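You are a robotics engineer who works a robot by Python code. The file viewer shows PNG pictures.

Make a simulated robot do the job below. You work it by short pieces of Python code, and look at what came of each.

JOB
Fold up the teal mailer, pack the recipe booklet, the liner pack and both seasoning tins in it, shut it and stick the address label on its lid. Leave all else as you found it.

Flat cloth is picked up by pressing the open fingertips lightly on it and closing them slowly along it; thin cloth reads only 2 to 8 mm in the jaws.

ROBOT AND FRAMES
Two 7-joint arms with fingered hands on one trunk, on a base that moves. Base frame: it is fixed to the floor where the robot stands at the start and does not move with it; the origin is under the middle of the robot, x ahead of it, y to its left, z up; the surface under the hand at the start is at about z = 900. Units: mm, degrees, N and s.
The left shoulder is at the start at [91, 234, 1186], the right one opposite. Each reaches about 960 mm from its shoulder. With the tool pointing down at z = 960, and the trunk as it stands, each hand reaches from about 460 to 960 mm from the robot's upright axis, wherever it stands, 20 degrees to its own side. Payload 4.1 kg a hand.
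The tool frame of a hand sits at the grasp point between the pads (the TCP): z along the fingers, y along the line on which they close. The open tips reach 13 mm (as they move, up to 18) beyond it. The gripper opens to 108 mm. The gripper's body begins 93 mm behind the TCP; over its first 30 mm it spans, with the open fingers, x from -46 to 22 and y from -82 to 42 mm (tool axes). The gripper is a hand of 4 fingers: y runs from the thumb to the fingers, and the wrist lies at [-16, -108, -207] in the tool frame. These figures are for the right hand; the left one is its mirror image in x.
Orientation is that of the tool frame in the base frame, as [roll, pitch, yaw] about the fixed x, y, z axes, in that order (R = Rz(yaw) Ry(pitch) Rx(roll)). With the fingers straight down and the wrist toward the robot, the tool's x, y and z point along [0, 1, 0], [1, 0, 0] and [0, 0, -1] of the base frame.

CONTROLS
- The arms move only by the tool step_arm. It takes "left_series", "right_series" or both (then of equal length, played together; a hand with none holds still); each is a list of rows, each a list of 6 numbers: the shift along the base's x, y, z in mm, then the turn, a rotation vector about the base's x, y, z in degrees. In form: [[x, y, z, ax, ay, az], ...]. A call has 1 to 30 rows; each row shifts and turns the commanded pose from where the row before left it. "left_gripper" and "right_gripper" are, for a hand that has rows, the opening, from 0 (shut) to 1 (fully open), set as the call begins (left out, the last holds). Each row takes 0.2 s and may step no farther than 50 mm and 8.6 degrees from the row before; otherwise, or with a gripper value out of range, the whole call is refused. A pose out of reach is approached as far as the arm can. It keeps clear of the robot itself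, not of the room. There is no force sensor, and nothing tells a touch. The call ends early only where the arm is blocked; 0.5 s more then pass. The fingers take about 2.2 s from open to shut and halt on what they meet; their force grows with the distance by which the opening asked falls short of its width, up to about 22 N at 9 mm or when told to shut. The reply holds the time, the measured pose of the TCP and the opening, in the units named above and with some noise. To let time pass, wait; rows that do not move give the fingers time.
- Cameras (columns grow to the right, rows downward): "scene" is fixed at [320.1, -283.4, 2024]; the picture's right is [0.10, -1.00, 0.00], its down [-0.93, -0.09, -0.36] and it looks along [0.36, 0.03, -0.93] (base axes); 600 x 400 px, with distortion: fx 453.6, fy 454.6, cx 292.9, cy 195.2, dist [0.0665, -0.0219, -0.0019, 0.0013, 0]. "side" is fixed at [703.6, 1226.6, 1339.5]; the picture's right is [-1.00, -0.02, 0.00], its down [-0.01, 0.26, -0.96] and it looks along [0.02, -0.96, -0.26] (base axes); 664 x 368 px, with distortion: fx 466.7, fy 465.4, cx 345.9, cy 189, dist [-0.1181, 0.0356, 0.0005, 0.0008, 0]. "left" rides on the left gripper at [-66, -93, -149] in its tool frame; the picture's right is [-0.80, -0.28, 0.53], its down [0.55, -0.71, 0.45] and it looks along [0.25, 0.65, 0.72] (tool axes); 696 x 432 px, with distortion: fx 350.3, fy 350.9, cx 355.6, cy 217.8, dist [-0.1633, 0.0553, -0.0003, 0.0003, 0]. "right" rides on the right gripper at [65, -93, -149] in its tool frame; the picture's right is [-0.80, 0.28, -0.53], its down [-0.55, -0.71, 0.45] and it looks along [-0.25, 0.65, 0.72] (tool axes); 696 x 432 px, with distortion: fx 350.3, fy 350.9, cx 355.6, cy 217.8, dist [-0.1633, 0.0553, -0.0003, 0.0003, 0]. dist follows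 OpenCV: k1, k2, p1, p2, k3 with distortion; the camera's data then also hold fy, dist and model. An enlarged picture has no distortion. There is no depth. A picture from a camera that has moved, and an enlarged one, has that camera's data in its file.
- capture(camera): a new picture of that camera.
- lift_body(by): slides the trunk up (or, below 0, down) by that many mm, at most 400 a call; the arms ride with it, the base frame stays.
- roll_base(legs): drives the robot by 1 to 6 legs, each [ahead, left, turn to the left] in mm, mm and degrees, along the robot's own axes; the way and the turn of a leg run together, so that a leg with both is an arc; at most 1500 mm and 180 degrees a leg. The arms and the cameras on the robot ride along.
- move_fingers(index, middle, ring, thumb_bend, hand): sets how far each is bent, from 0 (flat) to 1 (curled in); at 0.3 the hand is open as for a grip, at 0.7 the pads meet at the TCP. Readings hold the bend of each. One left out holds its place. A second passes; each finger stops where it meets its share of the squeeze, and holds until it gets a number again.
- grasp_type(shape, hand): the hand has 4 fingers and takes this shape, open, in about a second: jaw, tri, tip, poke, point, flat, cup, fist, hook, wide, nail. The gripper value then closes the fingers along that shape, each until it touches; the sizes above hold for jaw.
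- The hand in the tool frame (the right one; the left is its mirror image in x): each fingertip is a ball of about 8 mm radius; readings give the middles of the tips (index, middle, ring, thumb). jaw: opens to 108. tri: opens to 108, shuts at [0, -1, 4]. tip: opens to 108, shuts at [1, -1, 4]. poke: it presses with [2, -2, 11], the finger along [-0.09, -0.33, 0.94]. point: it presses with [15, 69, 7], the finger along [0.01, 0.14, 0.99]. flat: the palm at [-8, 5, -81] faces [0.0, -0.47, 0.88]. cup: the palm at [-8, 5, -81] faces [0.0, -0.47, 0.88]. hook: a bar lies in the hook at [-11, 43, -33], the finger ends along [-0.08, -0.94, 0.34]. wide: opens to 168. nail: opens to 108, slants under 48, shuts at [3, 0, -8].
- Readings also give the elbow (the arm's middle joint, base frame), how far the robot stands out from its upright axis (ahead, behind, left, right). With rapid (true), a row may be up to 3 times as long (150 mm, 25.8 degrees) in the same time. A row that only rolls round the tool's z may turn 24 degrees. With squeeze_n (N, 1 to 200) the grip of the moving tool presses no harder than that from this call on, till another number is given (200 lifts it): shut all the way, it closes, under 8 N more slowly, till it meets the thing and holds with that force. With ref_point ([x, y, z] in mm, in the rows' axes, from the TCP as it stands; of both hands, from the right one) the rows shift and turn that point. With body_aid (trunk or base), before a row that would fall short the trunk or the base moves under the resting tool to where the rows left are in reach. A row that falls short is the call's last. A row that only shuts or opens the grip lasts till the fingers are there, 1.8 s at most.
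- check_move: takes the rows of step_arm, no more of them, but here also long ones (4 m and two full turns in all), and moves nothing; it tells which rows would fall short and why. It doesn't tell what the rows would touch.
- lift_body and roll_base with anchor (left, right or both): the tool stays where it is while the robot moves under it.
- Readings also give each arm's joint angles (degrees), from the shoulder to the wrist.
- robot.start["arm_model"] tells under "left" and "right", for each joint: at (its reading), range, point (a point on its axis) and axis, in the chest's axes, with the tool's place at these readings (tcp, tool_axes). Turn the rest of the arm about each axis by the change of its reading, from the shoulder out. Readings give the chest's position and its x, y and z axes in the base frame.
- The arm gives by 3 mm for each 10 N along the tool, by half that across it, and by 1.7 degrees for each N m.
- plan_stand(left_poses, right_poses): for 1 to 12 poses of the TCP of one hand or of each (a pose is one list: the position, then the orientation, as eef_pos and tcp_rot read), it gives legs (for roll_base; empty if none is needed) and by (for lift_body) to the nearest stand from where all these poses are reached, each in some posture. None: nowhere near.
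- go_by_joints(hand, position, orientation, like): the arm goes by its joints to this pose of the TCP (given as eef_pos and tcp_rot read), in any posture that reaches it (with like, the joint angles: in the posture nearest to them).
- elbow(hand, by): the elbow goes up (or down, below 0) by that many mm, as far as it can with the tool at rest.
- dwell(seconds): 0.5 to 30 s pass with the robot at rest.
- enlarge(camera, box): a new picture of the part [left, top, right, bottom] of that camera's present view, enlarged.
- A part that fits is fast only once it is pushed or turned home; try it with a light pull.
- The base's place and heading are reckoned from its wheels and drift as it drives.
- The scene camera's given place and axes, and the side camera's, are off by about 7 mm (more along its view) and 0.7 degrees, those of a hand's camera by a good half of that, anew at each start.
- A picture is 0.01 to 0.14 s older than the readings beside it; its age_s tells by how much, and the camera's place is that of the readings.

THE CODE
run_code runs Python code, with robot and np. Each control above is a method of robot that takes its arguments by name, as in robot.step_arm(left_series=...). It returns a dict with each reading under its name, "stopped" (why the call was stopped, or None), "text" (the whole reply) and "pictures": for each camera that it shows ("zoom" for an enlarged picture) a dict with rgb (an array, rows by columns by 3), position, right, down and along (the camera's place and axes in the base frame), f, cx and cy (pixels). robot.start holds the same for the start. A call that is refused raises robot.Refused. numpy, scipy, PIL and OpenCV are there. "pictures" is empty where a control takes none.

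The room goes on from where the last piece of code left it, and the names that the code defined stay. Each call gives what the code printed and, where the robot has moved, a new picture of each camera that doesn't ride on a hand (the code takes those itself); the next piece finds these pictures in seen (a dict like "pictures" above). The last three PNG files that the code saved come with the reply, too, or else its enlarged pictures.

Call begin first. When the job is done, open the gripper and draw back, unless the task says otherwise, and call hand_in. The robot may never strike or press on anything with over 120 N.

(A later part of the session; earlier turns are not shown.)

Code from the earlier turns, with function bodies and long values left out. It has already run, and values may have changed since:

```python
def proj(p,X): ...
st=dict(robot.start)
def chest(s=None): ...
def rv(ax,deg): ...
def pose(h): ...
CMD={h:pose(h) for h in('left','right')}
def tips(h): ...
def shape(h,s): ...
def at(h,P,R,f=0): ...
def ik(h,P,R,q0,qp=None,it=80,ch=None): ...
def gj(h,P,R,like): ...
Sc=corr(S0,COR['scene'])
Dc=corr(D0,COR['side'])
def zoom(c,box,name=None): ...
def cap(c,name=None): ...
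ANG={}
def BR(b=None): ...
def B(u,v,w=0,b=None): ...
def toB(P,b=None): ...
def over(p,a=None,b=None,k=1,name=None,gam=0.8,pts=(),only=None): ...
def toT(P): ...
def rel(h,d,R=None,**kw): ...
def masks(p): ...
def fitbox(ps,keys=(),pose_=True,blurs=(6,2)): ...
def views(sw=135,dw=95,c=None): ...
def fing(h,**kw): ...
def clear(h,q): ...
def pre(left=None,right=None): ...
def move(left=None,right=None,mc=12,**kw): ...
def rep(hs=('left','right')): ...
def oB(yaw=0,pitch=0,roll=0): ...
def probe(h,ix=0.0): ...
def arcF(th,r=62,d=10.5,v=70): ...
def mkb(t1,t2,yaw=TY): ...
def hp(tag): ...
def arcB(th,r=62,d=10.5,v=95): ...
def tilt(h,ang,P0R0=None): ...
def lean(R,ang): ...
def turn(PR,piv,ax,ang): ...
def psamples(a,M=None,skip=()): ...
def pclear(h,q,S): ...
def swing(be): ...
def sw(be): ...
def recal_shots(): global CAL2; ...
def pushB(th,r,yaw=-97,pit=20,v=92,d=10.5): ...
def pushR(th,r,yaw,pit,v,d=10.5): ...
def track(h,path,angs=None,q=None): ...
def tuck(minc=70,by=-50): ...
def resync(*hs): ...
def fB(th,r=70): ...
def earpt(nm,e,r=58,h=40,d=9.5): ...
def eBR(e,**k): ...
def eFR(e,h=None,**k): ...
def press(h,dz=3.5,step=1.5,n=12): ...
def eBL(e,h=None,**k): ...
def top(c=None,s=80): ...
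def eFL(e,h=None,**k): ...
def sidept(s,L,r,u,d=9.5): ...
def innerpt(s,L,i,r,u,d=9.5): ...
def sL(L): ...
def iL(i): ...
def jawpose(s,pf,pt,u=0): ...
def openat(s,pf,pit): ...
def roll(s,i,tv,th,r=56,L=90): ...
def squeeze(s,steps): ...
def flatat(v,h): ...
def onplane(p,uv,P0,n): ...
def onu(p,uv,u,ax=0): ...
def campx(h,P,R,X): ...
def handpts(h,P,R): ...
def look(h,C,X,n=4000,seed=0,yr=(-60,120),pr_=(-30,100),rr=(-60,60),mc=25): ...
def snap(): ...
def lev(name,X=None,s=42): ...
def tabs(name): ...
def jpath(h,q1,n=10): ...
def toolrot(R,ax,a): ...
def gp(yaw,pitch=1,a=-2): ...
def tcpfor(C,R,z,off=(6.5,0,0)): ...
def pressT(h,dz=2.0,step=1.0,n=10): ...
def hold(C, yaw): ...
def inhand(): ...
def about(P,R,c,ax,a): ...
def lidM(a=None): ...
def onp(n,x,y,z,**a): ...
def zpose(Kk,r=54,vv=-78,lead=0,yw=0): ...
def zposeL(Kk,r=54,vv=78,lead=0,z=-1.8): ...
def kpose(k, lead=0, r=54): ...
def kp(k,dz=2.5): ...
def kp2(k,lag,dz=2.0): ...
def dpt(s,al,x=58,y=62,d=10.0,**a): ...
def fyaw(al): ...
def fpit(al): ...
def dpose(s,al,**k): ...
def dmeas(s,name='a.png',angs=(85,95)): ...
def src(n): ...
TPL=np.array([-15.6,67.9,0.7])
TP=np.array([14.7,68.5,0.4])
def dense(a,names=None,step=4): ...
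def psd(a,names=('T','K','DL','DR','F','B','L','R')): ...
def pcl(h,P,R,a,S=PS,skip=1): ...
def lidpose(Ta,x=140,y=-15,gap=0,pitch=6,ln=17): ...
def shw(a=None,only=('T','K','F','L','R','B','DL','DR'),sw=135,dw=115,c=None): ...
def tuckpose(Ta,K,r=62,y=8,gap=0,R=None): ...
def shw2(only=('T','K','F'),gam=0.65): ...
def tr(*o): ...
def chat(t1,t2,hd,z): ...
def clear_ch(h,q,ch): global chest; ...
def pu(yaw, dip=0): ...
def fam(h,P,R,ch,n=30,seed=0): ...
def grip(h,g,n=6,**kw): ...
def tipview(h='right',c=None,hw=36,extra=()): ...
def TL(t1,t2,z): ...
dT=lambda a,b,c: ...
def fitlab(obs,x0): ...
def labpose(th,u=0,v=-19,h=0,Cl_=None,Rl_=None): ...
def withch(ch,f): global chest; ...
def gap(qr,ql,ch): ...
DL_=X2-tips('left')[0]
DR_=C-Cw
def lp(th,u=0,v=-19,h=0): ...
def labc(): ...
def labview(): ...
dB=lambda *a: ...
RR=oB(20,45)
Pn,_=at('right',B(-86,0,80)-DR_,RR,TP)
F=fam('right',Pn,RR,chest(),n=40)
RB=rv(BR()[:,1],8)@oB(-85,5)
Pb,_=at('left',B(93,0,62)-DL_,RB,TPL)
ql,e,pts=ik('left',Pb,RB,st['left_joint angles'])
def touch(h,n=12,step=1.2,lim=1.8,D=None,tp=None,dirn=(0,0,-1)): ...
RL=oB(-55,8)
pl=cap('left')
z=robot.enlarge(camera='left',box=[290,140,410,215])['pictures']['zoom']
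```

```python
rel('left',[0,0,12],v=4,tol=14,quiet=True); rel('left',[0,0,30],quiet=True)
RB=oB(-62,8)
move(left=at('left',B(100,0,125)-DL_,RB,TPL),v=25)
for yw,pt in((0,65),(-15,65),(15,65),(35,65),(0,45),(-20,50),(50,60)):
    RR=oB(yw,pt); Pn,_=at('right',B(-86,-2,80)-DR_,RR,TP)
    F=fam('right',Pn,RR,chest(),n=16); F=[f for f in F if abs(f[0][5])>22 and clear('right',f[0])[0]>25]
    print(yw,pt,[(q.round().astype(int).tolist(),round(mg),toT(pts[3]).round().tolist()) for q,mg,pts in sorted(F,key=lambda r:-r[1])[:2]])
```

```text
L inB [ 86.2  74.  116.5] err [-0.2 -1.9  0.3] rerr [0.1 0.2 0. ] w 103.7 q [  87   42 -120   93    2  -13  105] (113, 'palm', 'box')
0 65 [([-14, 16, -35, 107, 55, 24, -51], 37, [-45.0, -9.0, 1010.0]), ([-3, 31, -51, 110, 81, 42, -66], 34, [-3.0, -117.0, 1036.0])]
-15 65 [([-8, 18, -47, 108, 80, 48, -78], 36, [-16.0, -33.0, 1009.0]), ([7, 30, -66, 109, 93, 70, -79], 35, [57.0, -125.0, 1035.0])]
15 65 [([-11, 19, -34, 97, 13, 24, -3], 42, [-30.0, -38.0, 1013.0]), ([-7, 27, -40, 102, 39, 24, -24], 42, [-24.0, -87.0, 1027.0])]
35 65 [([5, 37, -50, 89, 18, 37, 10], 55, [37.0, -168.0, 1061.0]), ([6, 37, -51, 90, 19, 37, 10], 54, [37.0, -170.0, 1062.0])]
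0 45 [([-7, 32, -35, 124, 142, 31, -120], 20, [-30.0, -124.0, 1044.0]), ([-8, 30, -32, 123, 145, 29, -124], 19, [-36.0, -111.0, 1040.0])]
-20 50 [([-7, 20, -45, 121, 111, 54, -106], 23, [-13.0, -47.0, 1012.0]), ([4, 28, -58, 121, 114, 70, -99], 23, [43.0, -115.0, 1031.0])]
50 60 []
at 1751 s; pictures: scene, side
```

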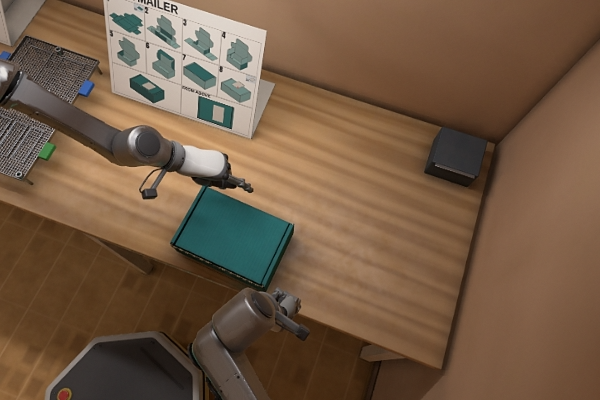

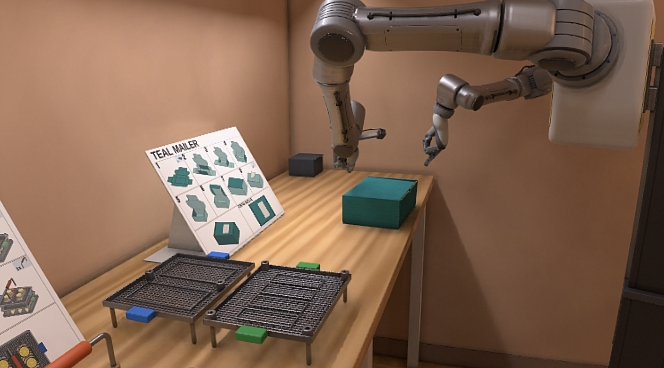

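```python
v=views(100,70,B(0,0,40)); fitbox(v[:1]); over(v[0],name='a.png',only=['T','F','L','R','B']); over(v[1],name='b.png',only=['T','F','L','R','B'])
RR=oB(10,65)
Ph,_=at('right',B(-140,-60,150)-DR_,RR,TP); qh,e,pts=ik('right',Ph,RR,[-3,33,-50,108,60,36,-45]); print(qh.round(),e)
jpath('right',qh)
```

```text
box T [625.4  35.4] yaw -18.3 {'F': 89, 'B': 91, 'DL': 91, 'T': 90, 'BR': 90, 'FR': 90, 'BL': 89, 'FL': 91, 'L': 90, 'Li': 180, 'Ls': 84, 'R': 90, 'Ri': 180, 'Rs': 90, 'K': 89, 'DR': 94}
[-15.  40. -36. 124.  72.  24. -52.] 4.619263779192668e-13
0.0 [ -65. -194.  174.] 87 (125, 'palm', 'box') (125, 'palm', 'R')
0.1 [ -76. -146.  132.] 30 (103, 'palm', 'box') (102, 'palm', 'F')
0.2 [-88. -99. 102.] 37 (94, 'palm', 'box') (93, 'palm', 'F')
0.3 [-101.  -56.   83.] 47 (92, 'palm', 'box') (94, 'palm', 'F')
0.4 [-112.  -21.   76.] 53 (95, 'palm', 'box') (98, 'palm', 'F')
0.5 [-119.    4.   76.] 53 (99, 'palm', 'box') (104, 'palm', 'F')
0.6 [-125.   16.   81.] 49 (105, 'palm', 'box') (109, 'palm', 'F')
0.7 [-129.   14.   87.] 52 (111, 'palm', 'box') (114, 'palm', 'F')
0.8 [-134.   -2.   92.] 62 (118, 'palm', 'box') (120, 'palm', 'F')
0.9 [-144.  -31.   93.] 72 (130, 'palm', 'box') (129, 'palm', 'F')
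1.0 [-162.  -71.   89.] 80 (150, 'palm', 'box') (146, 'palm', 'F')
at 1751 s; pictures: a.png, b.png
```

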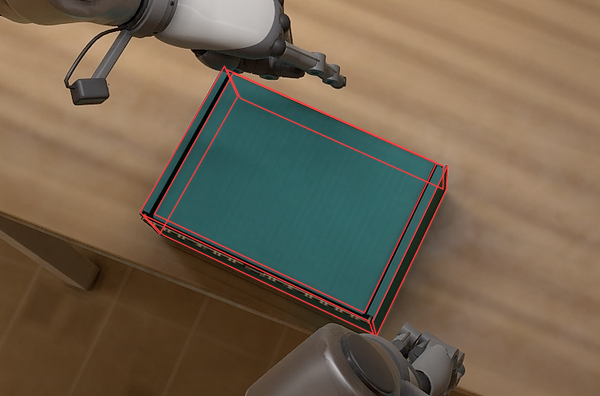

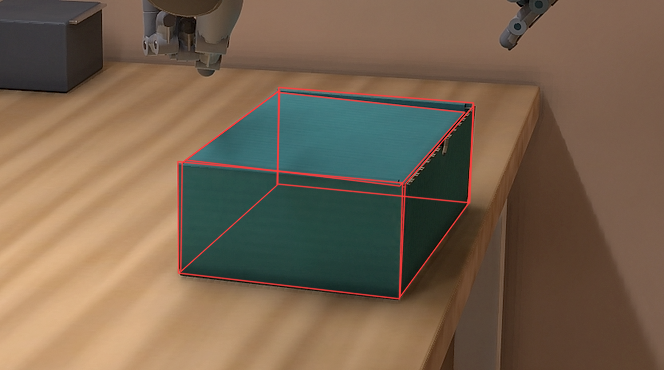

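```python
move(right=(CMD['right'][0]+dB(10,-30,60),None))
Ph,_=at('right',B(-130,-70,215)-DR_,RR,TP); qh,e,pts=ik('right',Ph,RR,[-8,45,-45,120,75,36,-55]); print(qh.round(),e)
jpath('right',qh)
```

```text
R inB [ -49.  -227.6  231.1] err [-1.  -5.  -0.1] rerr [-0.2 -0.3  0.3] w 27.1 q [  52   70  -60  130   57  -82 -114] (133, 'elbow', 'rwall')
[-10.  49. -33. 134. 100.  25. -71.] 2.7837096234246935e-13
0.0 [ -56. -225.  234.] 146 (133, 'elbow', 'rwall') (183, 'palm', 'R')
0.1 [ -69. -171.  188.] 68 (136, 'elbow', 'rwall') (148, 'palm', 'R')
0.2 [ -84. -117.  157.] 43 (130, 'palm', 'box') (128, 'palm', 'R')
0.3 [-100.  -69.  141.] 52 (127, 'palm', 'box') (127, 'palm', 'F')
0.4 [-114.  -29.  137.] 67 (133, 'palm', 'box') (134, 'palm', 'F')
0.5 [-123.   -2.  142.] 81 (141, 'palm', 'box') (144, 'palm', 'F')
0.6 [-128.   11.  151.] 99 (149, 'palm', 'box') (150, 'palm', 'F')
0.7 [-130.    8.  161.] 116 (154, 'palm', 'box') (155, 'palm', 'F')
0.8 [-133.   -9.  166.] 119 (160, 'palm', 'box') (160, 'palm', 'F')
0.9 [-139.  -40.  165.] 123 (167, 'palm', 'box') (166, 'palm', 'F')
1.0 [-152.  -81.  154.] 132 (175, 'palm', 'box') (172, 'palm', 'F')
at 1752 s; pictures: scene, side
```

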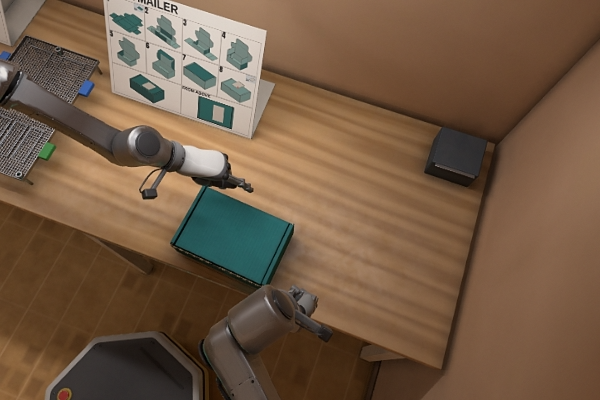

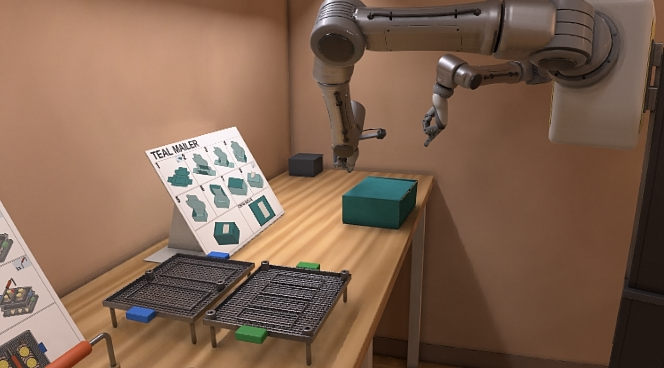

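```python
gj('right',Ph,RR,qh)
n1=at('right',B(-115,-2,110)-DR_,RR,TP); n2=at('right',B(-100,-2,84)-DR_,RR,TP)
track('right',[n1,n2]); print(st['right_fingertips'])
move(right=n1,v=20,quiet=True); move(right=n2,v=8)
move(left=at('left',B(98,-2,73)-DL_,RB,TPL),v=10)
def notchview():
    c=tips('right')[0]+DR_
    u=proj(Sc,c)[0]; w=proj(Dc,B(-20,0,80))[0]; hw=30
    s=zoom('scene',[u[0]-hw*1.2,u[1]-hw*.8,u[0]+hw*1.2,u[1]+hw*.8]); hw=52; d=zoom('side',[w[0]-hw*1.08,w[1]-hw*.6,w[0]+hw*1.08,w[1]+hw*.6])
    over(s,name='a.png',only=[],pts=[c],gam=0.6); over(d,name='b.png',only=[],pts=[c,tips('left')[0]+DL_],gam=0.6)
    z=robot.enlarge(camera='right',box=[250,150,450,275])['pictures']['zoom']; over(z,name='c.png',only=[],gam=0.6); return s,d,z
s,d,z=notchview(); print(toB(tips('right')[0]+DR_),toB(tips('left')[0]+DL_))
```

```text
R inB [-151.3  -82.6  154.1] err [ 0.4 -1.4  0.1] rerr [0.1 0.1 0. ] w 27.1 q [-11  49 -33 135 100  25 -71] (179, 'palm', 'box')
0 [ -7  36 -47 117  74  31 -58] 0.0 (112, 'palm', 'box') (111, 'palm', 'F')
1 [ -4  34 -50 110  71  35 -53] 0.0 (96, 'palm', 'box') (95, 'palm', 'F')
[[8.2, 60.9, 4.3], [-10.6, -7.0, -59.8], [-27.0, -10.5, -68.1], [11.1, 33.3, -28.5]]
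R inB [-122.1  -12.9   22.9] err [ 0.1  0.5 -0.1] rerr [-0.1  0.  -0.2] w 27.1 q [ -4  35 -50 110  71  35 -54] (99, 'palm', 'box')
L inB [83.7 74.6 64. ] err [ 1.4  0.6 -0.2] rerr [-0.1  0.2  0. ] w 103.7 q [  80   39 -117   87   -4  -12  107] (61, 'palm', 'box')
[-98.7  -7.7  75.4] [100.2  -1.6  74.1]
at 1759 s; pictures: scene, side, a.png, b.png, c.png
```

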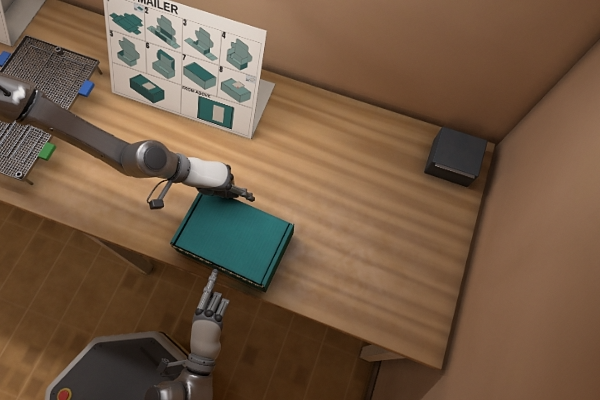

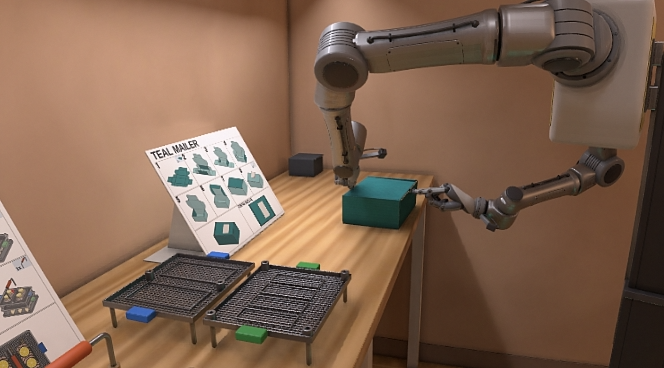

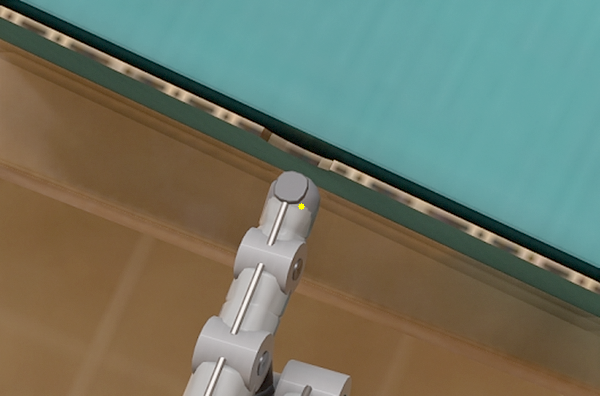

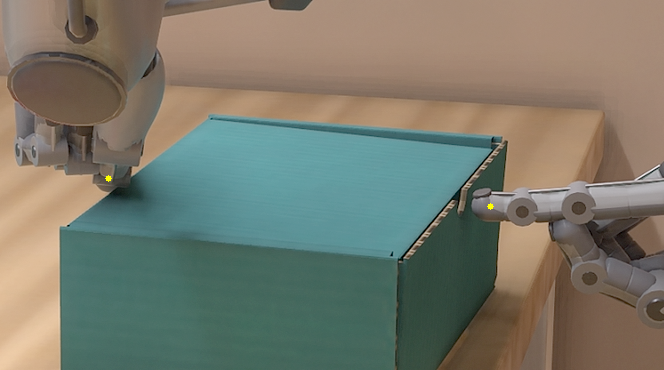

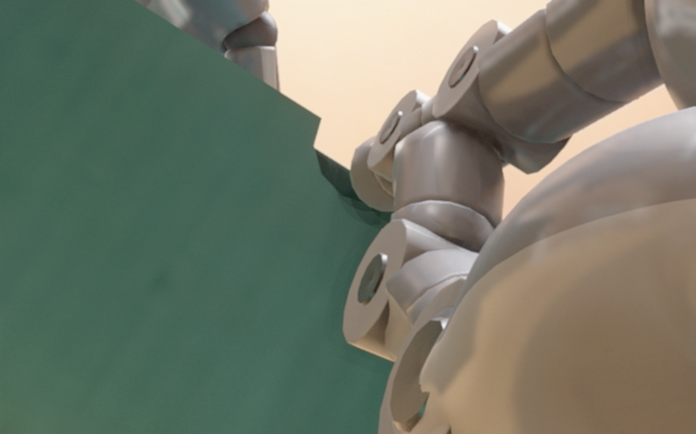

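```python
DR_=DR_+dB(0,3,0)
rel('left',dB(-8,0,0),v=2,quiet=True,tol=14)
rel('right',dB(0,4,5.5),v=3,quiet=True)
rel('right',dB(11,0,0),v=2,quiet=True,tol=14)
rel('right',dB(0,0,-2),v=1,quiet=True,tol=14)
def stt():
    print('R',toB(tips('right')[0]+DR_).round(1),(BR().T@(pose('right')[0]-CMD['right'][0])).round(1),st['right_fingertips'][0],' L',toB(tips('left')[0]+DL_).round(1),(BR().T@(pose('left')[0]-CMD['left'][0])).round(1),st['left_fingertips'][0])
stt()
for i in range(4):
    move(right=(CMD['right'][0]+dB(1.2,0,0),None),left=(CMD['left'][0]+dB(-0.6,0,0),None),quiet=True,tol=14); stt()
s,d,z=notchview()
```

```text
R [-88.5  -2.2  79. ] [-1.1 -0.9  0.1] [8.2, 60.9, 4.3]  L [90.5 -3.3 74. ] [-0.5 -0.7 -0.3] [-15.0, 69.1, -0.3]
R [-86.1  -1.8  78.1] [ 0.1 -0.6 -0.8] [8.2, 60.9, 4.3]  L [90.4 -3.2 74.1] [-0.  -0.6 -0.2] [-15.0, 69.1, -0.3]
R [-84.8  -2.7  78.6] [ 0.8 -2.3 -0.5] [9.1, 60.9, 4.0]  L [90.5 -4.  74.4] [ 0.6 -1.4  0.1] [-15.0, 69.1, -0.3]
R [-84.4  -4.   77.6] [-0.2 -1.9 -0.1] [7.4, 59.6, 4.5]  L [90.3 -4.  74.4] [ 1.  -1.4  0.1] [-15.0, 69.1, -0.3]
R [-84.6  -1.4  77.9] [-0.7 -0.4 -0.9] [8.6, 60.3, 3.6]  L [89.8 -3.3 74.3] [ 1.1 -0.8 -0. ] [-15.0, 69.1, -0.3]
at 1766 s; pictures: scene, side, a.png, b.png, c.png
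```

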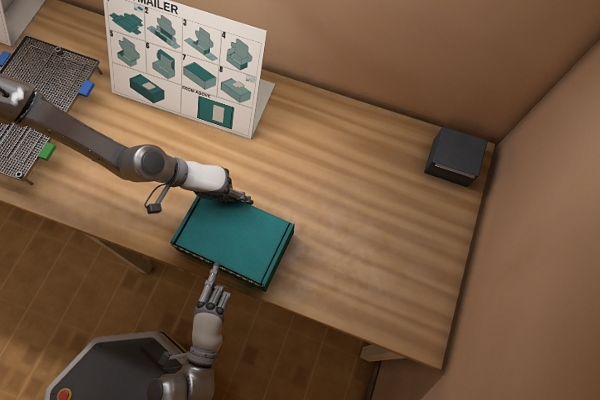

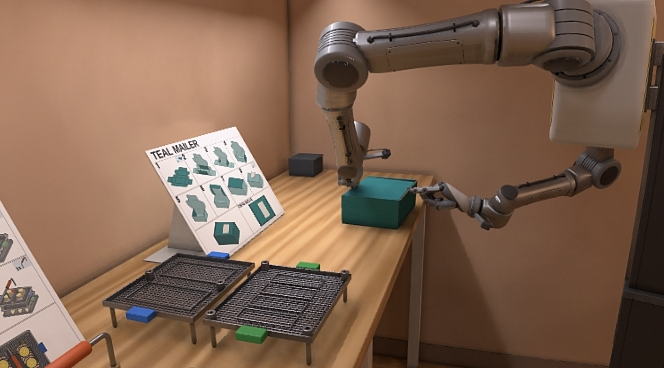

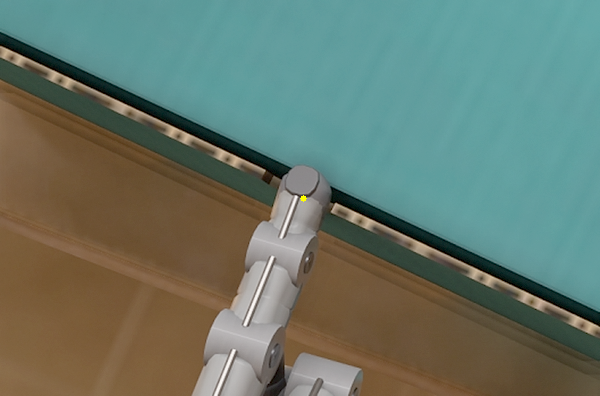

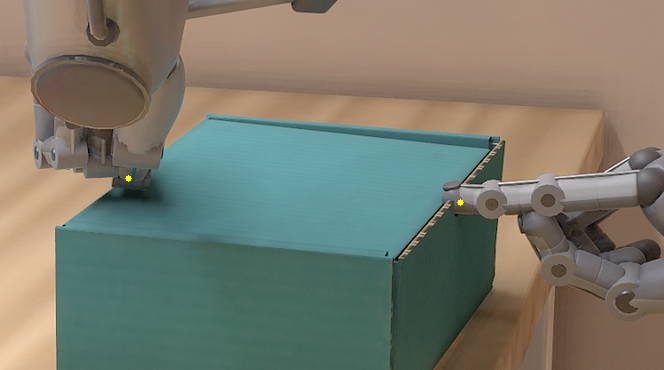

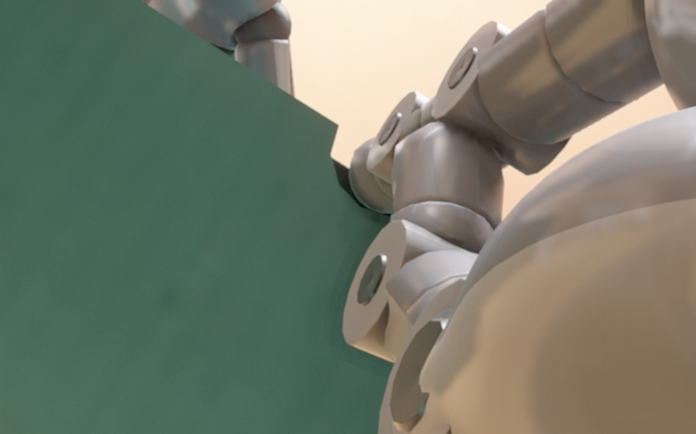

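```python
move(right=(CMD['right'][0]+dB(1.5,0,0),None),left=(CMD['left'][0]+dB(-0.5,0,0),None),quiet=True,tol=14); stt()
rel('right',dB(0.3,0,4),v=1,quiet=True,tol=14); stt()
rel('right',dB(0.3,0,4),v=1,quiet=True,tol=14); stt()
s,d,z=notchview()
```

```text
R [-84.5  -1.   77.6] [-2.3  0.8 -0.3] [7.8, 59.4, 4.0]  L [88.7 -0.9 74. ] [0.1 0.7 0.2] [-14.3, 68.3, 0.1]
R [-82.2  -4.3  82.7] [-0.5 -2.5  1. ] [7.8, 59.4, 4.0]  L [87.6 -0.6 73.6] [ 0.1  0.2 -0. ] [-15.1, 67.1, 0.0]
R [-82.4  -1.8  86.8] [-0.8 -0.6  0.9] [8.6, 59.5, 3.9]  L [87.5 -0.5 73.4] [ 0.   0.3 -0.2] [-15.1, 67.1, 0.0]
at 1769 s; pictures: scene, side, a.png, b.png, c.png
```

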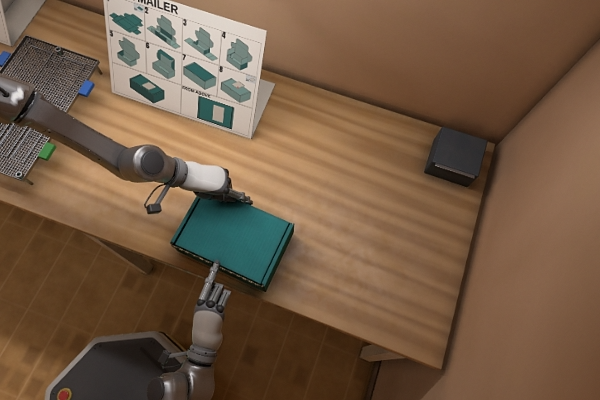

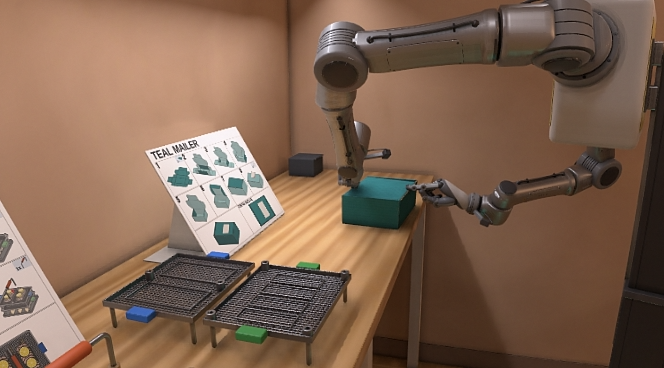

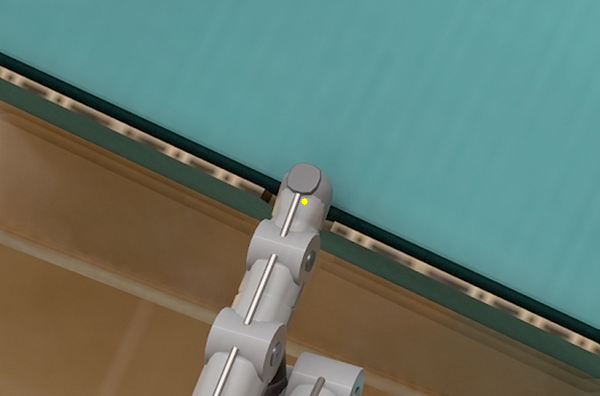

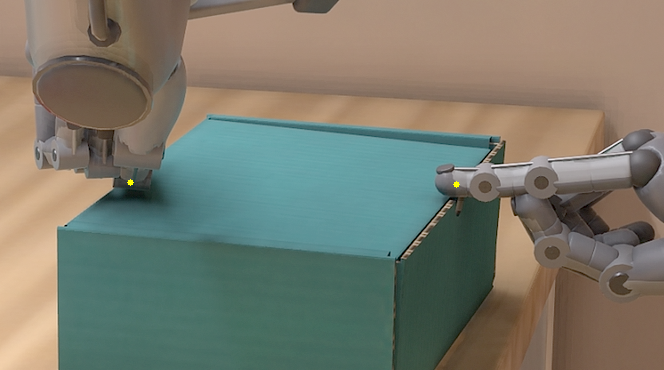

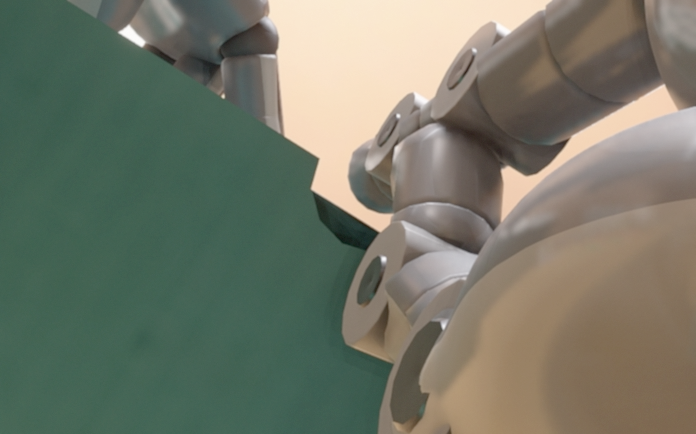

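```python
TR=np.array([8.2,60.5,4.1])
def nt(u,w,pt,v=-2,yw=10): return at('right',B(u,v,w)-DR_,oB(yw,pt),TR)
track('right',[nt(-92,86,65),nt(-92,84,50),nt(-82,76,50),nt(-82,76,85)])
move(right=nt(-93,86,65),v=3,quiet=True,tol=14); move(right=nt(-93,84,50),v=5,w=3,quiet=True)
move(right=nt(-88,76,50),v=2,quiet=True,tol=14); stt()
move(right=nt(-84,75.5,50),v=1,quiet=True,tol=14); stt()
move(right=nt(-80,75.5,50),left=at('left',B(86,-2,73)-DL_,RB,TPL),v=1,quiet=True,tol=14); stt()
s,d,z=notchview()
```

```text
0 [ -4  34 -48 112  73  32 -55] 0.0 (89, 'palm', 'box') (88, 'palm', 'F')
1 [  -2   41  -41  123  128   26 -100] 0.0 (89, 'palm', 'box') (89, 'palm', 'F')
2 [ -1  40 -41 121 128  25 -99] 0.0 (77, 'palm', 'box') (77, 'palm', 'F')
3 [  7  26 -60  83  49  64 -30] 0.0 (62, 'palm', 'table') (72, 'palm', 'F')
R [-88.5  -1.9  76.5] [ 0.4 -0.   1. ] [8.6, 59.5, 3.9]  L [87.4 -2.5 72.8] [-0.6 -0.5 -0.7] [-15.0, 68.3, 0.3]
R [-85.9  -1.5  74.4] [-0.8  0.1 -0.7] [8.6, 59.5, 3.9]  L [87.4 -2.5 72.9] [-0.6 -0.5 -0.6] [-15.0, 68.3, 0.3]
R [-82.6  -2.5  77.1] [-1.5  0.1  1.7] [7.7, 59.7, 3.7]  L [88.4 -2.6 75.2] [ 0.5 -0.7 -0.1] [-14.7, 68.8, -1.6]
at 1776 s; pictures: scene, side, a.png, b.png, c.png
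```

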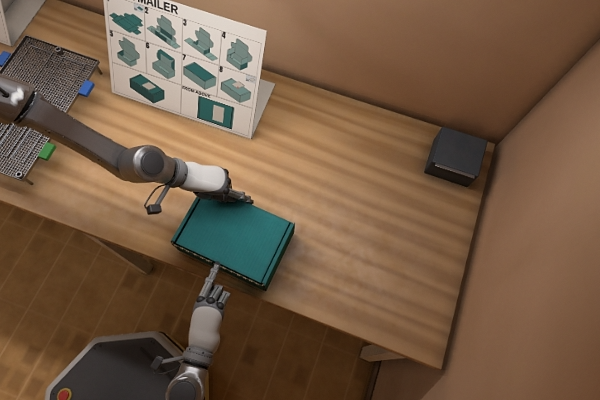

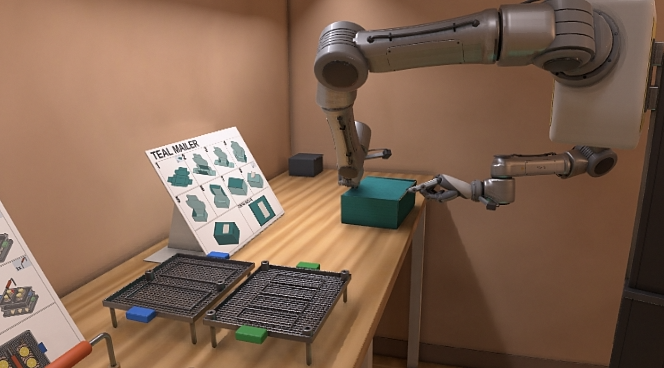

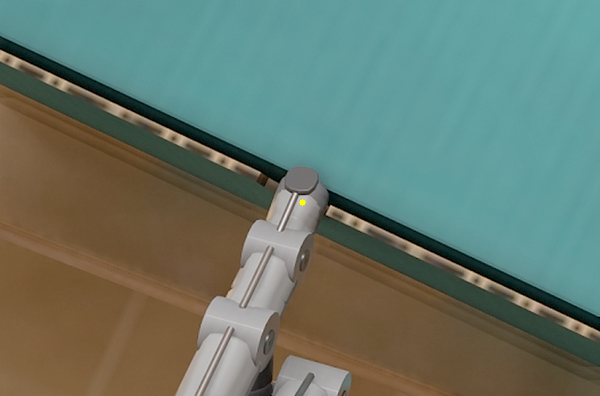

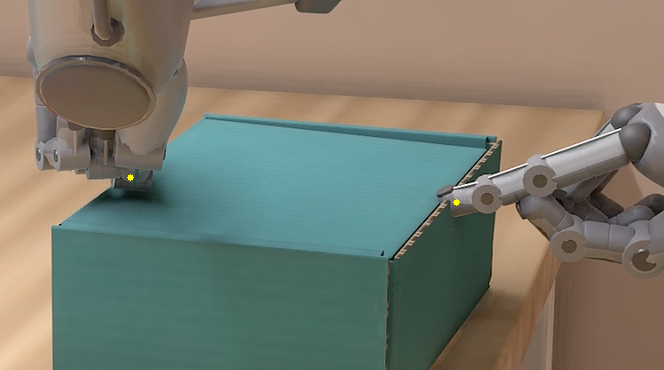

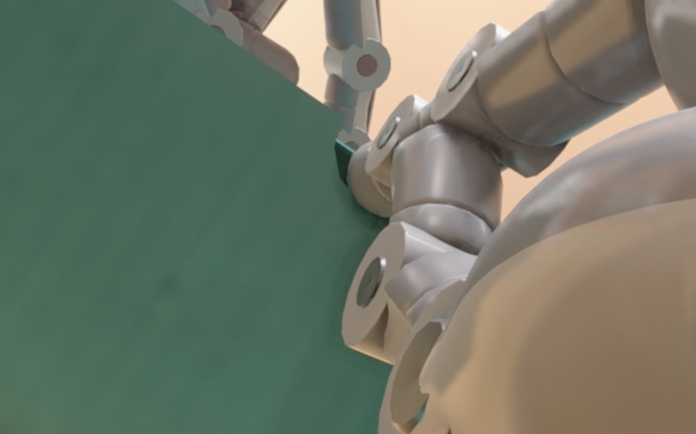

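```python
move(right=nt(-78,73,50),left=at('left',B(84,-2,72)-DL_,RB,TPL),v=1,quiet=True,tol=14); stt()
for pt in(55,60,65,70,75,80):
    move(right=nt(-78,73,pt),w=1.5,quiet=True,tol=14); stt()
s,d,z=notchview()
```

```text
R [-81.7  -2.2  77.1] [-2.2  0.3  3.8] [7.7, 59.7, 3.7]  L [91.8 -0.4 74.6] [4.  0.5 0.4] [-13.2, 68.8, -1.4]
R [-82.9  -3.2  75.5] [-3.1 -1.1  3.2] [7.9, 58.9, 4.1]  L [88.7 -1.2 74.1] [3.3 0.2 1.3] [-15.7, 67.8, 0.1]
R [-81.6  -1.3  74.3] [-2.2 -0.2  2.1] [9.4, 59.2, 4.4]  L [89.2  0.3 74. ] [3.6 0.4 1. ] [-14.9, 66.8, -0.3]
R [-81.8  -0.9  75.3] [-2.4  0.5  1.2] [8.7, 60.9, 3.6]  L [89.4  0.3 74.4] [3.8 0.3 1.4] [-14.9, 66.8, -0.3]
R [-82.3  -3.2  75.8] [-3.1 -2.1  2.1] [8.9, 60.8, 4.1]  L [89.5  0.3 73.4] [3.9 0.3 0.4] [-14.9, 66.8, -0.3]
R [-83.4  -2.9  76.2] [-3.5 -0.7  0.5] [8.2, 62.6, 2.9]  L [89.1  0.2 73.2] [3.6 0.2 0.2] [-14.9, 66.8, -0.3]
R [-82.5  -2.1  76.8] [-3.1 -0.3  0.1] [8.6, 63.9, 3.1]  L [88.9  0.5 73.4] [3.5 0.6 0.4] [-14.9, 66.8, -0.3]
at 1785 s; pictures: scene, side, a.png, b.png, c.png
```

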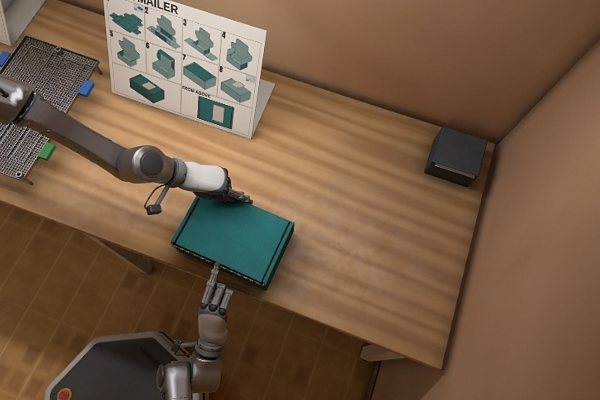

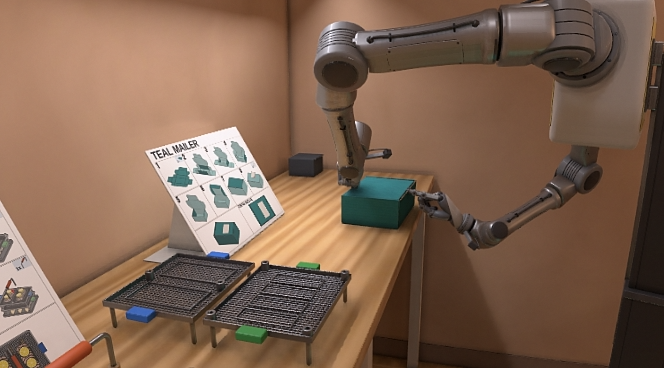

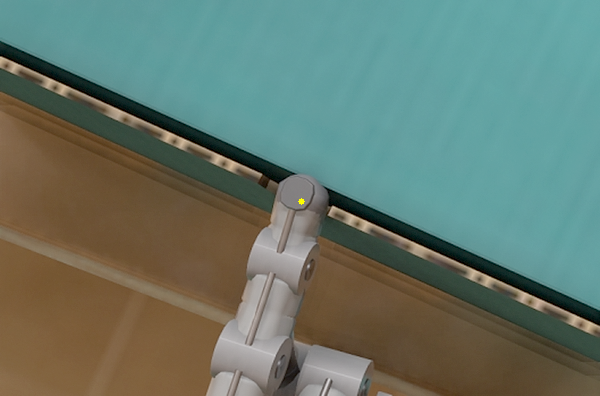

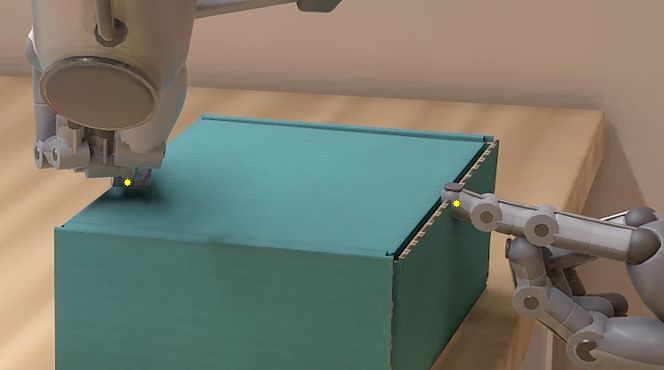

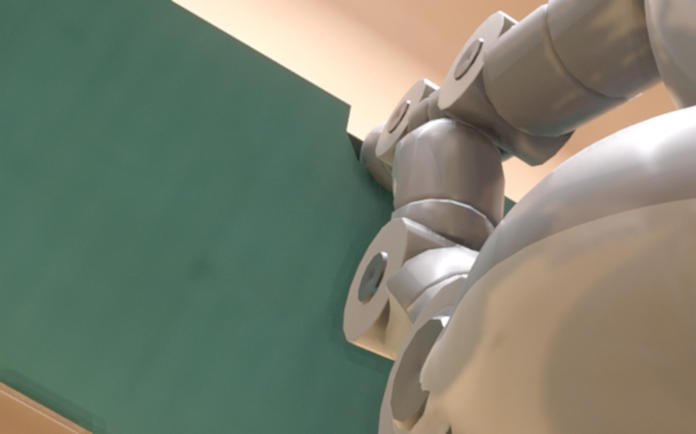

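```python
for w_ in(77,81,85):
    move(right=nt(-78,w_,80),v=1,quiet=True,tol=14); stt()
s,d,z=notchview()
```

```text
R [-83.   -2.3  81.4] [-3.  -0.8 -0.3] [9.0, 64.8, 2.5]  L [88.5  0.3 74.8] [3.  0.4 1.7] [-14.9, 66.8, -0.3]
R [-81.7  -1.8  90.7] [-1.  -1.4 -0. ] [9.9, 69.7, 1.3]  L [89.  -2.  74.9] [2.6 0.3 2. ] [-15.2, 69.1, 0.3]
R [-82.1  -2.7  95.2] [-1.3 -1.9  1. ] [9.7, 69.2, 1.1]  L [87.6 -1.  74.3] [ 2.6 -0.1  1.8] [-15.7, 67.2, 0.4]
at 1789 s; pictures: scene, side, a.png, b.png, c.png
```

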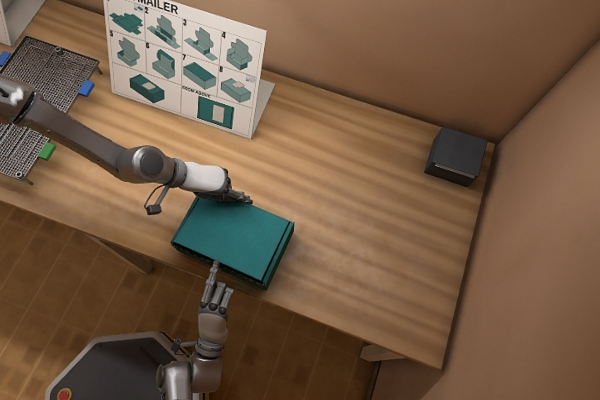

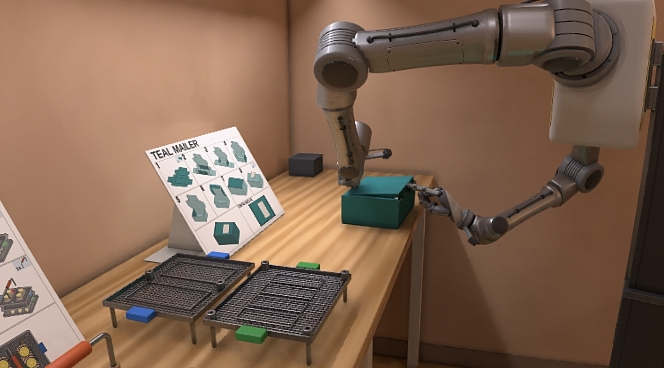

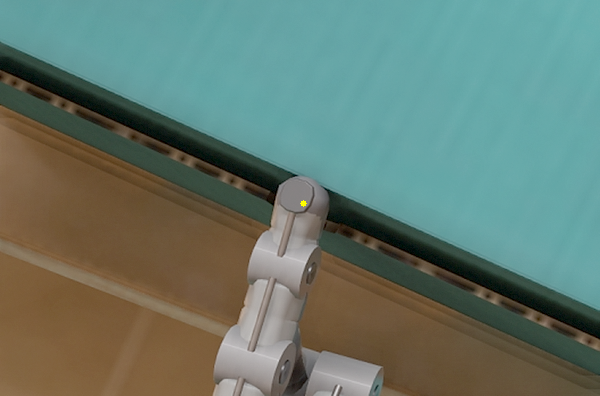

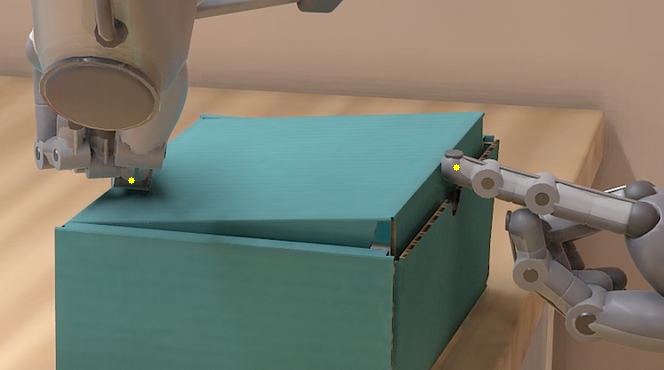

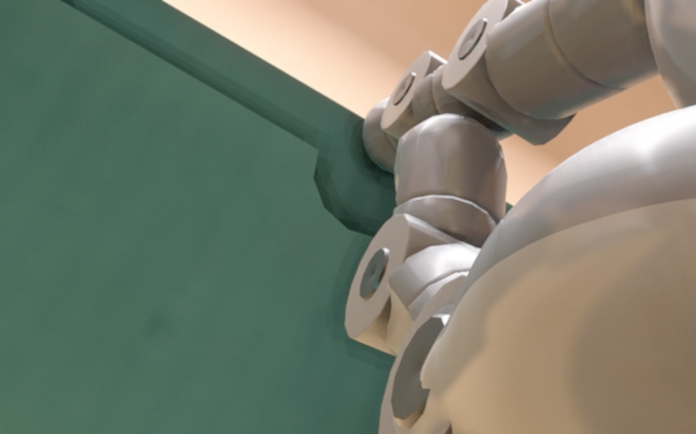

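```python
c=proj(Dc,B(-66,110,88))[0]; z=zoom('side',[c[0]-18,c[1]-10,c[0]+18,c[1]+10]); over(z,name='a.png',only=[],gam=0.5)
```

```text
at 1789 s; pictures: a.png
```

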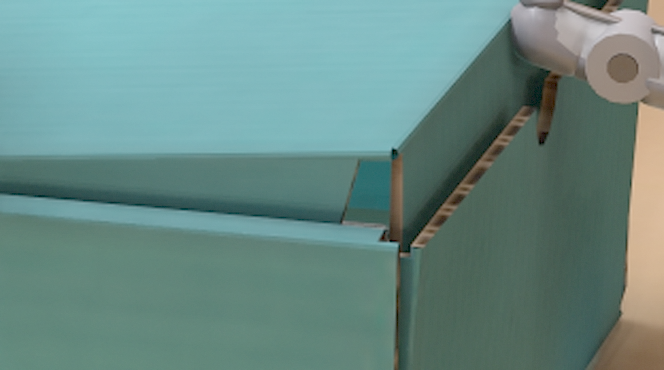

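```python
Hh=np.array([83.5,81.])
cu=toB(CMD['right'][0]+CMD['right'][1]@np.array(st['right_fingertips'][0])+DR_); r0=np.hypot(cu[0]-Hh[0],cu[2]-Hh[1]); a0=np.degrees(np.arctan2(cu[2]-Hh[1],Hh[0]-cu[0])); print(cu,r0,a0)
Cc=B(Hh[0],0,Hh[1])-DR_; V_=BR()[:,1]
def arc(da,frac=0.6):
    P,R=CMD['right']; tp=np.array([9.7,69.2,1.1]); X=P+R@tp; X2=Cc+rv(V_,da)@(X-Cc); R2=rv(V_,da*frac)@R
    return X2-R2@tp,R2
for Ta in(75,65,58): print(Ta,pcl('left',pose('left')[0]+DL_,pose('left')[1],dict(ANG,T=Ta)))
for i in range(4):
    move(right=arc(3.5),v=2.5,w=2,quiet=True,tol=14); stt()
s,d,z=notchview()
```

```text
[-79.7  -0.8  94.1] 163.70630422399398 4.585850782736234
75 (6, 4, 'T')
65 (4, 4, 'T')
58 (2, 4, 'T')
R [-82.5  -1.  106.1] [-2.8 -0.8  1.2] [10.5, 69.8, 1.0]  L [87.5 -1.1 74.5] [ 2.7 -0.2  2.1] [-15.7, 67.2, 0.4]
R [-81.   -1.7 114.7] [-1.6 -1.6 -1. ] [10.8, 70.4, -0.5]  L [89.2 -1.5 74.3] [3.6 0.5 1.3] [-15.4, 68.5, -0.1]
R [-77.3  -1.1 126.2] [-0.4 -2.2 -0.4] [11.7, 71.5, -0.3]  L [87.8  0.3 76. ] [2.8 0.5 2.7] [-14.8, 66.8, -0.7]
R [-75.1  -1.5 136.4] [-1.6 -1.1  0.9] [10.5, 70.8, 0.1]  L [88.3  0.5 76.9] [3.3 0.7 3.6] [-14.8, 66.8, -0.7]
at 1795 s; pictures: scene, side, a.png, b.png, c.png
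```

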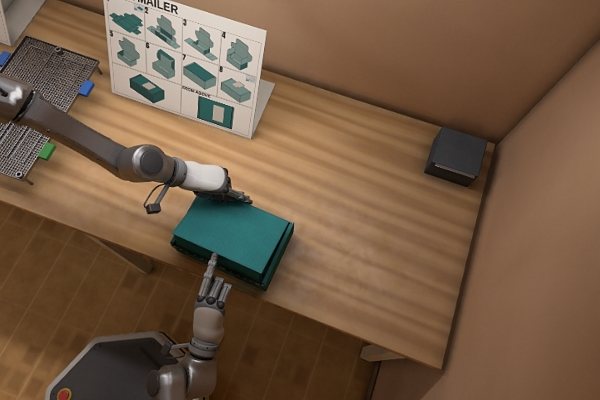

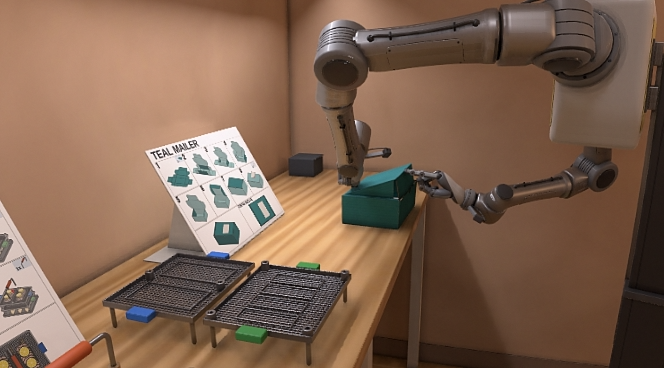

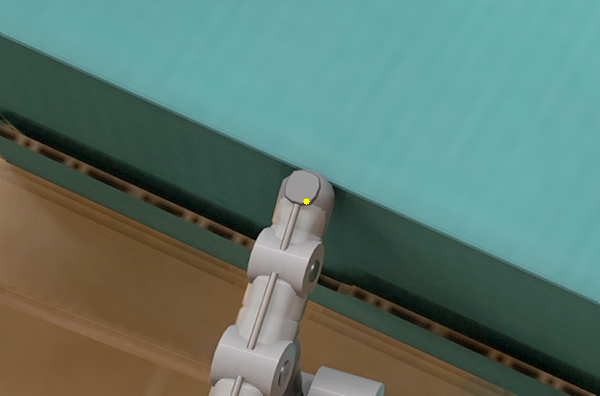

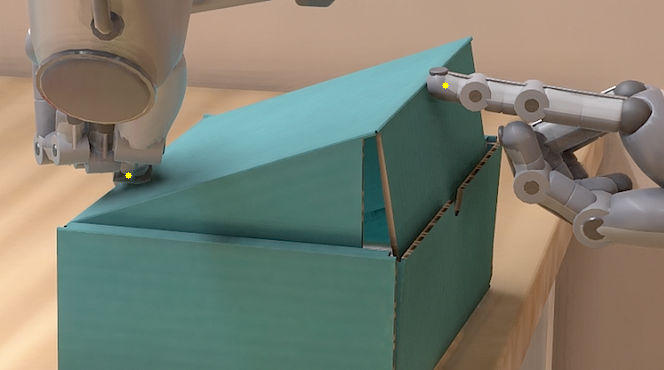

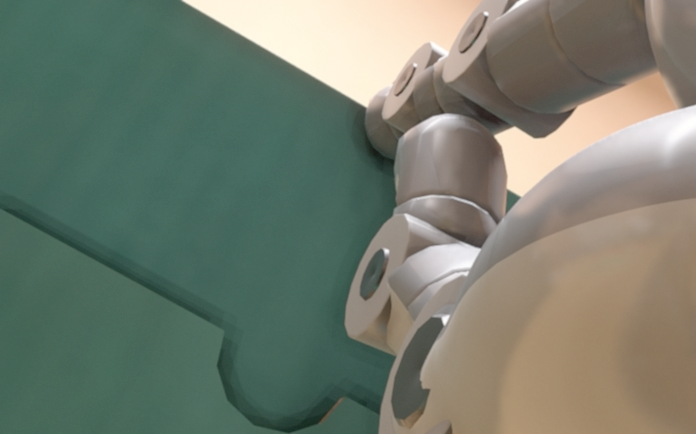

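```python
for nm,Rn in(('lean12',rv(V_,12)@RB),('lean20',rv(V_,20)@RB),('y-50 p-12',rv(V_,15)@oB(-50,0)),('y-75',rv(V_,8)@oB(-75,0))):
    p=at('left',B(85,-2,70)-DL_,Rn,TPL); print(nm,pcl('left',p[0]+DL_+dB(2,0,2),Rn,dict(ANG,T=55))); track('left',[p])
```

```text
lean12 (5, 4, 'T')
0 [  83   37 -122   83    5    1  109] 0.0 (57, 'palm', 'box') (60, 'palm', 'B')
lean20 (8, 4, 'T')
0 [  85   35 -126   78   10   11  112] 0.0 (58, 'palm', 'box') (61, 'palm', 'B')
y-50 p-12 (9, 4, 'T')
0 [  97   28 -139   85   23    2  118] 0.0 (66, 'palm', 'box') (68, 'palm', 'B')
y-75 (9, 1, 'B')
0 [  87   32 -129   71    4   19  104] 0.0 (64, 'palm', 'box') (67, 'palm', 'B')
at 1795 s; pictures: none, as the robot has not moved
```

```python
RB2=rv(V_,20)@RB
move(left=at('left',B(85,-2,68)-DL_,RB2,TPL),v=3,w=2,quiet=True,tol=14,rtol=6); stt(); rep(['left'])
for i in range(3):
    move(right=arc(3.5),v=2.5,w=2,quiet=True,tol=14); stt()
def sideview(c=None,hw=70):
    c=B(0,0,120) if c is None else c
    w=proj(Dc,c)[0]; d=zoom('side',[w[0]-hw*1.08,w[1]-hw*.6,w[0]+hw*1.08,w[1]+hw*.6]); u=proj(Sc,c)[0]; hs=hw*1.35
    s=zoom('scene',[u[0]-hs*1.2,u[1]-hs*.8,u[0]+hs*1.2,u[1]+hs*.8]); pts=[tips('right')[0]+DR_,tips('left')[0]+DL_]
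    over(s,name='a.png',only=[],pts=pts,gam=0.65); over(d,name='b.png',only=[],pts=pts,gam=0.65); pr=cap('right'); over(pr,name='c.png',only=[],gam=0.65); return s,d
s,d=sideview()
```

```text
R [-73.4  -1.3 136.4] [-0.4 -1.9  0.8] [11.4, 71.1, 0.4]  L [87.7 -3.1 70.9] [ 1.1 -0.8  1.5] [-15.4, 68.8, -0.9]
L inB [68.8 72.8 67.7] err [ 0.8 -1.1  1.5] rerr [0.  0.1 0.5] w 0.0 q [  85   36 -125   79   10   10  112] (61, 'palm', 'box')
R [-70.7  -0.7 148.2] [-0.1 -1.6  1.6] [11.8, 72.2, -1.5]  L [87.4 -2.9 69.9] [ 1.  -1.4  1.4] [-15.0, 68.0, 0.1]
R [-66.4   0.3 159. ] [-0.5 -0.4  2.3] [11.8, 73.2, -1.2]  L [87.6 -2.6 69.9] [ 1.2 -1.1  1.4] [-15.0, 68.0, 0.1]
R [-62.1   0.6 166.9] [-0.7  0.2  2.4] [11.2, 72.0, -1.5]  L [86.7 -2.3 69.9] [ 1.1 -1.4  1.3] [-15.2, 67.1, 0.0]
at 1802 s; pictures: scene, side, a.png, b.png, c.png
```

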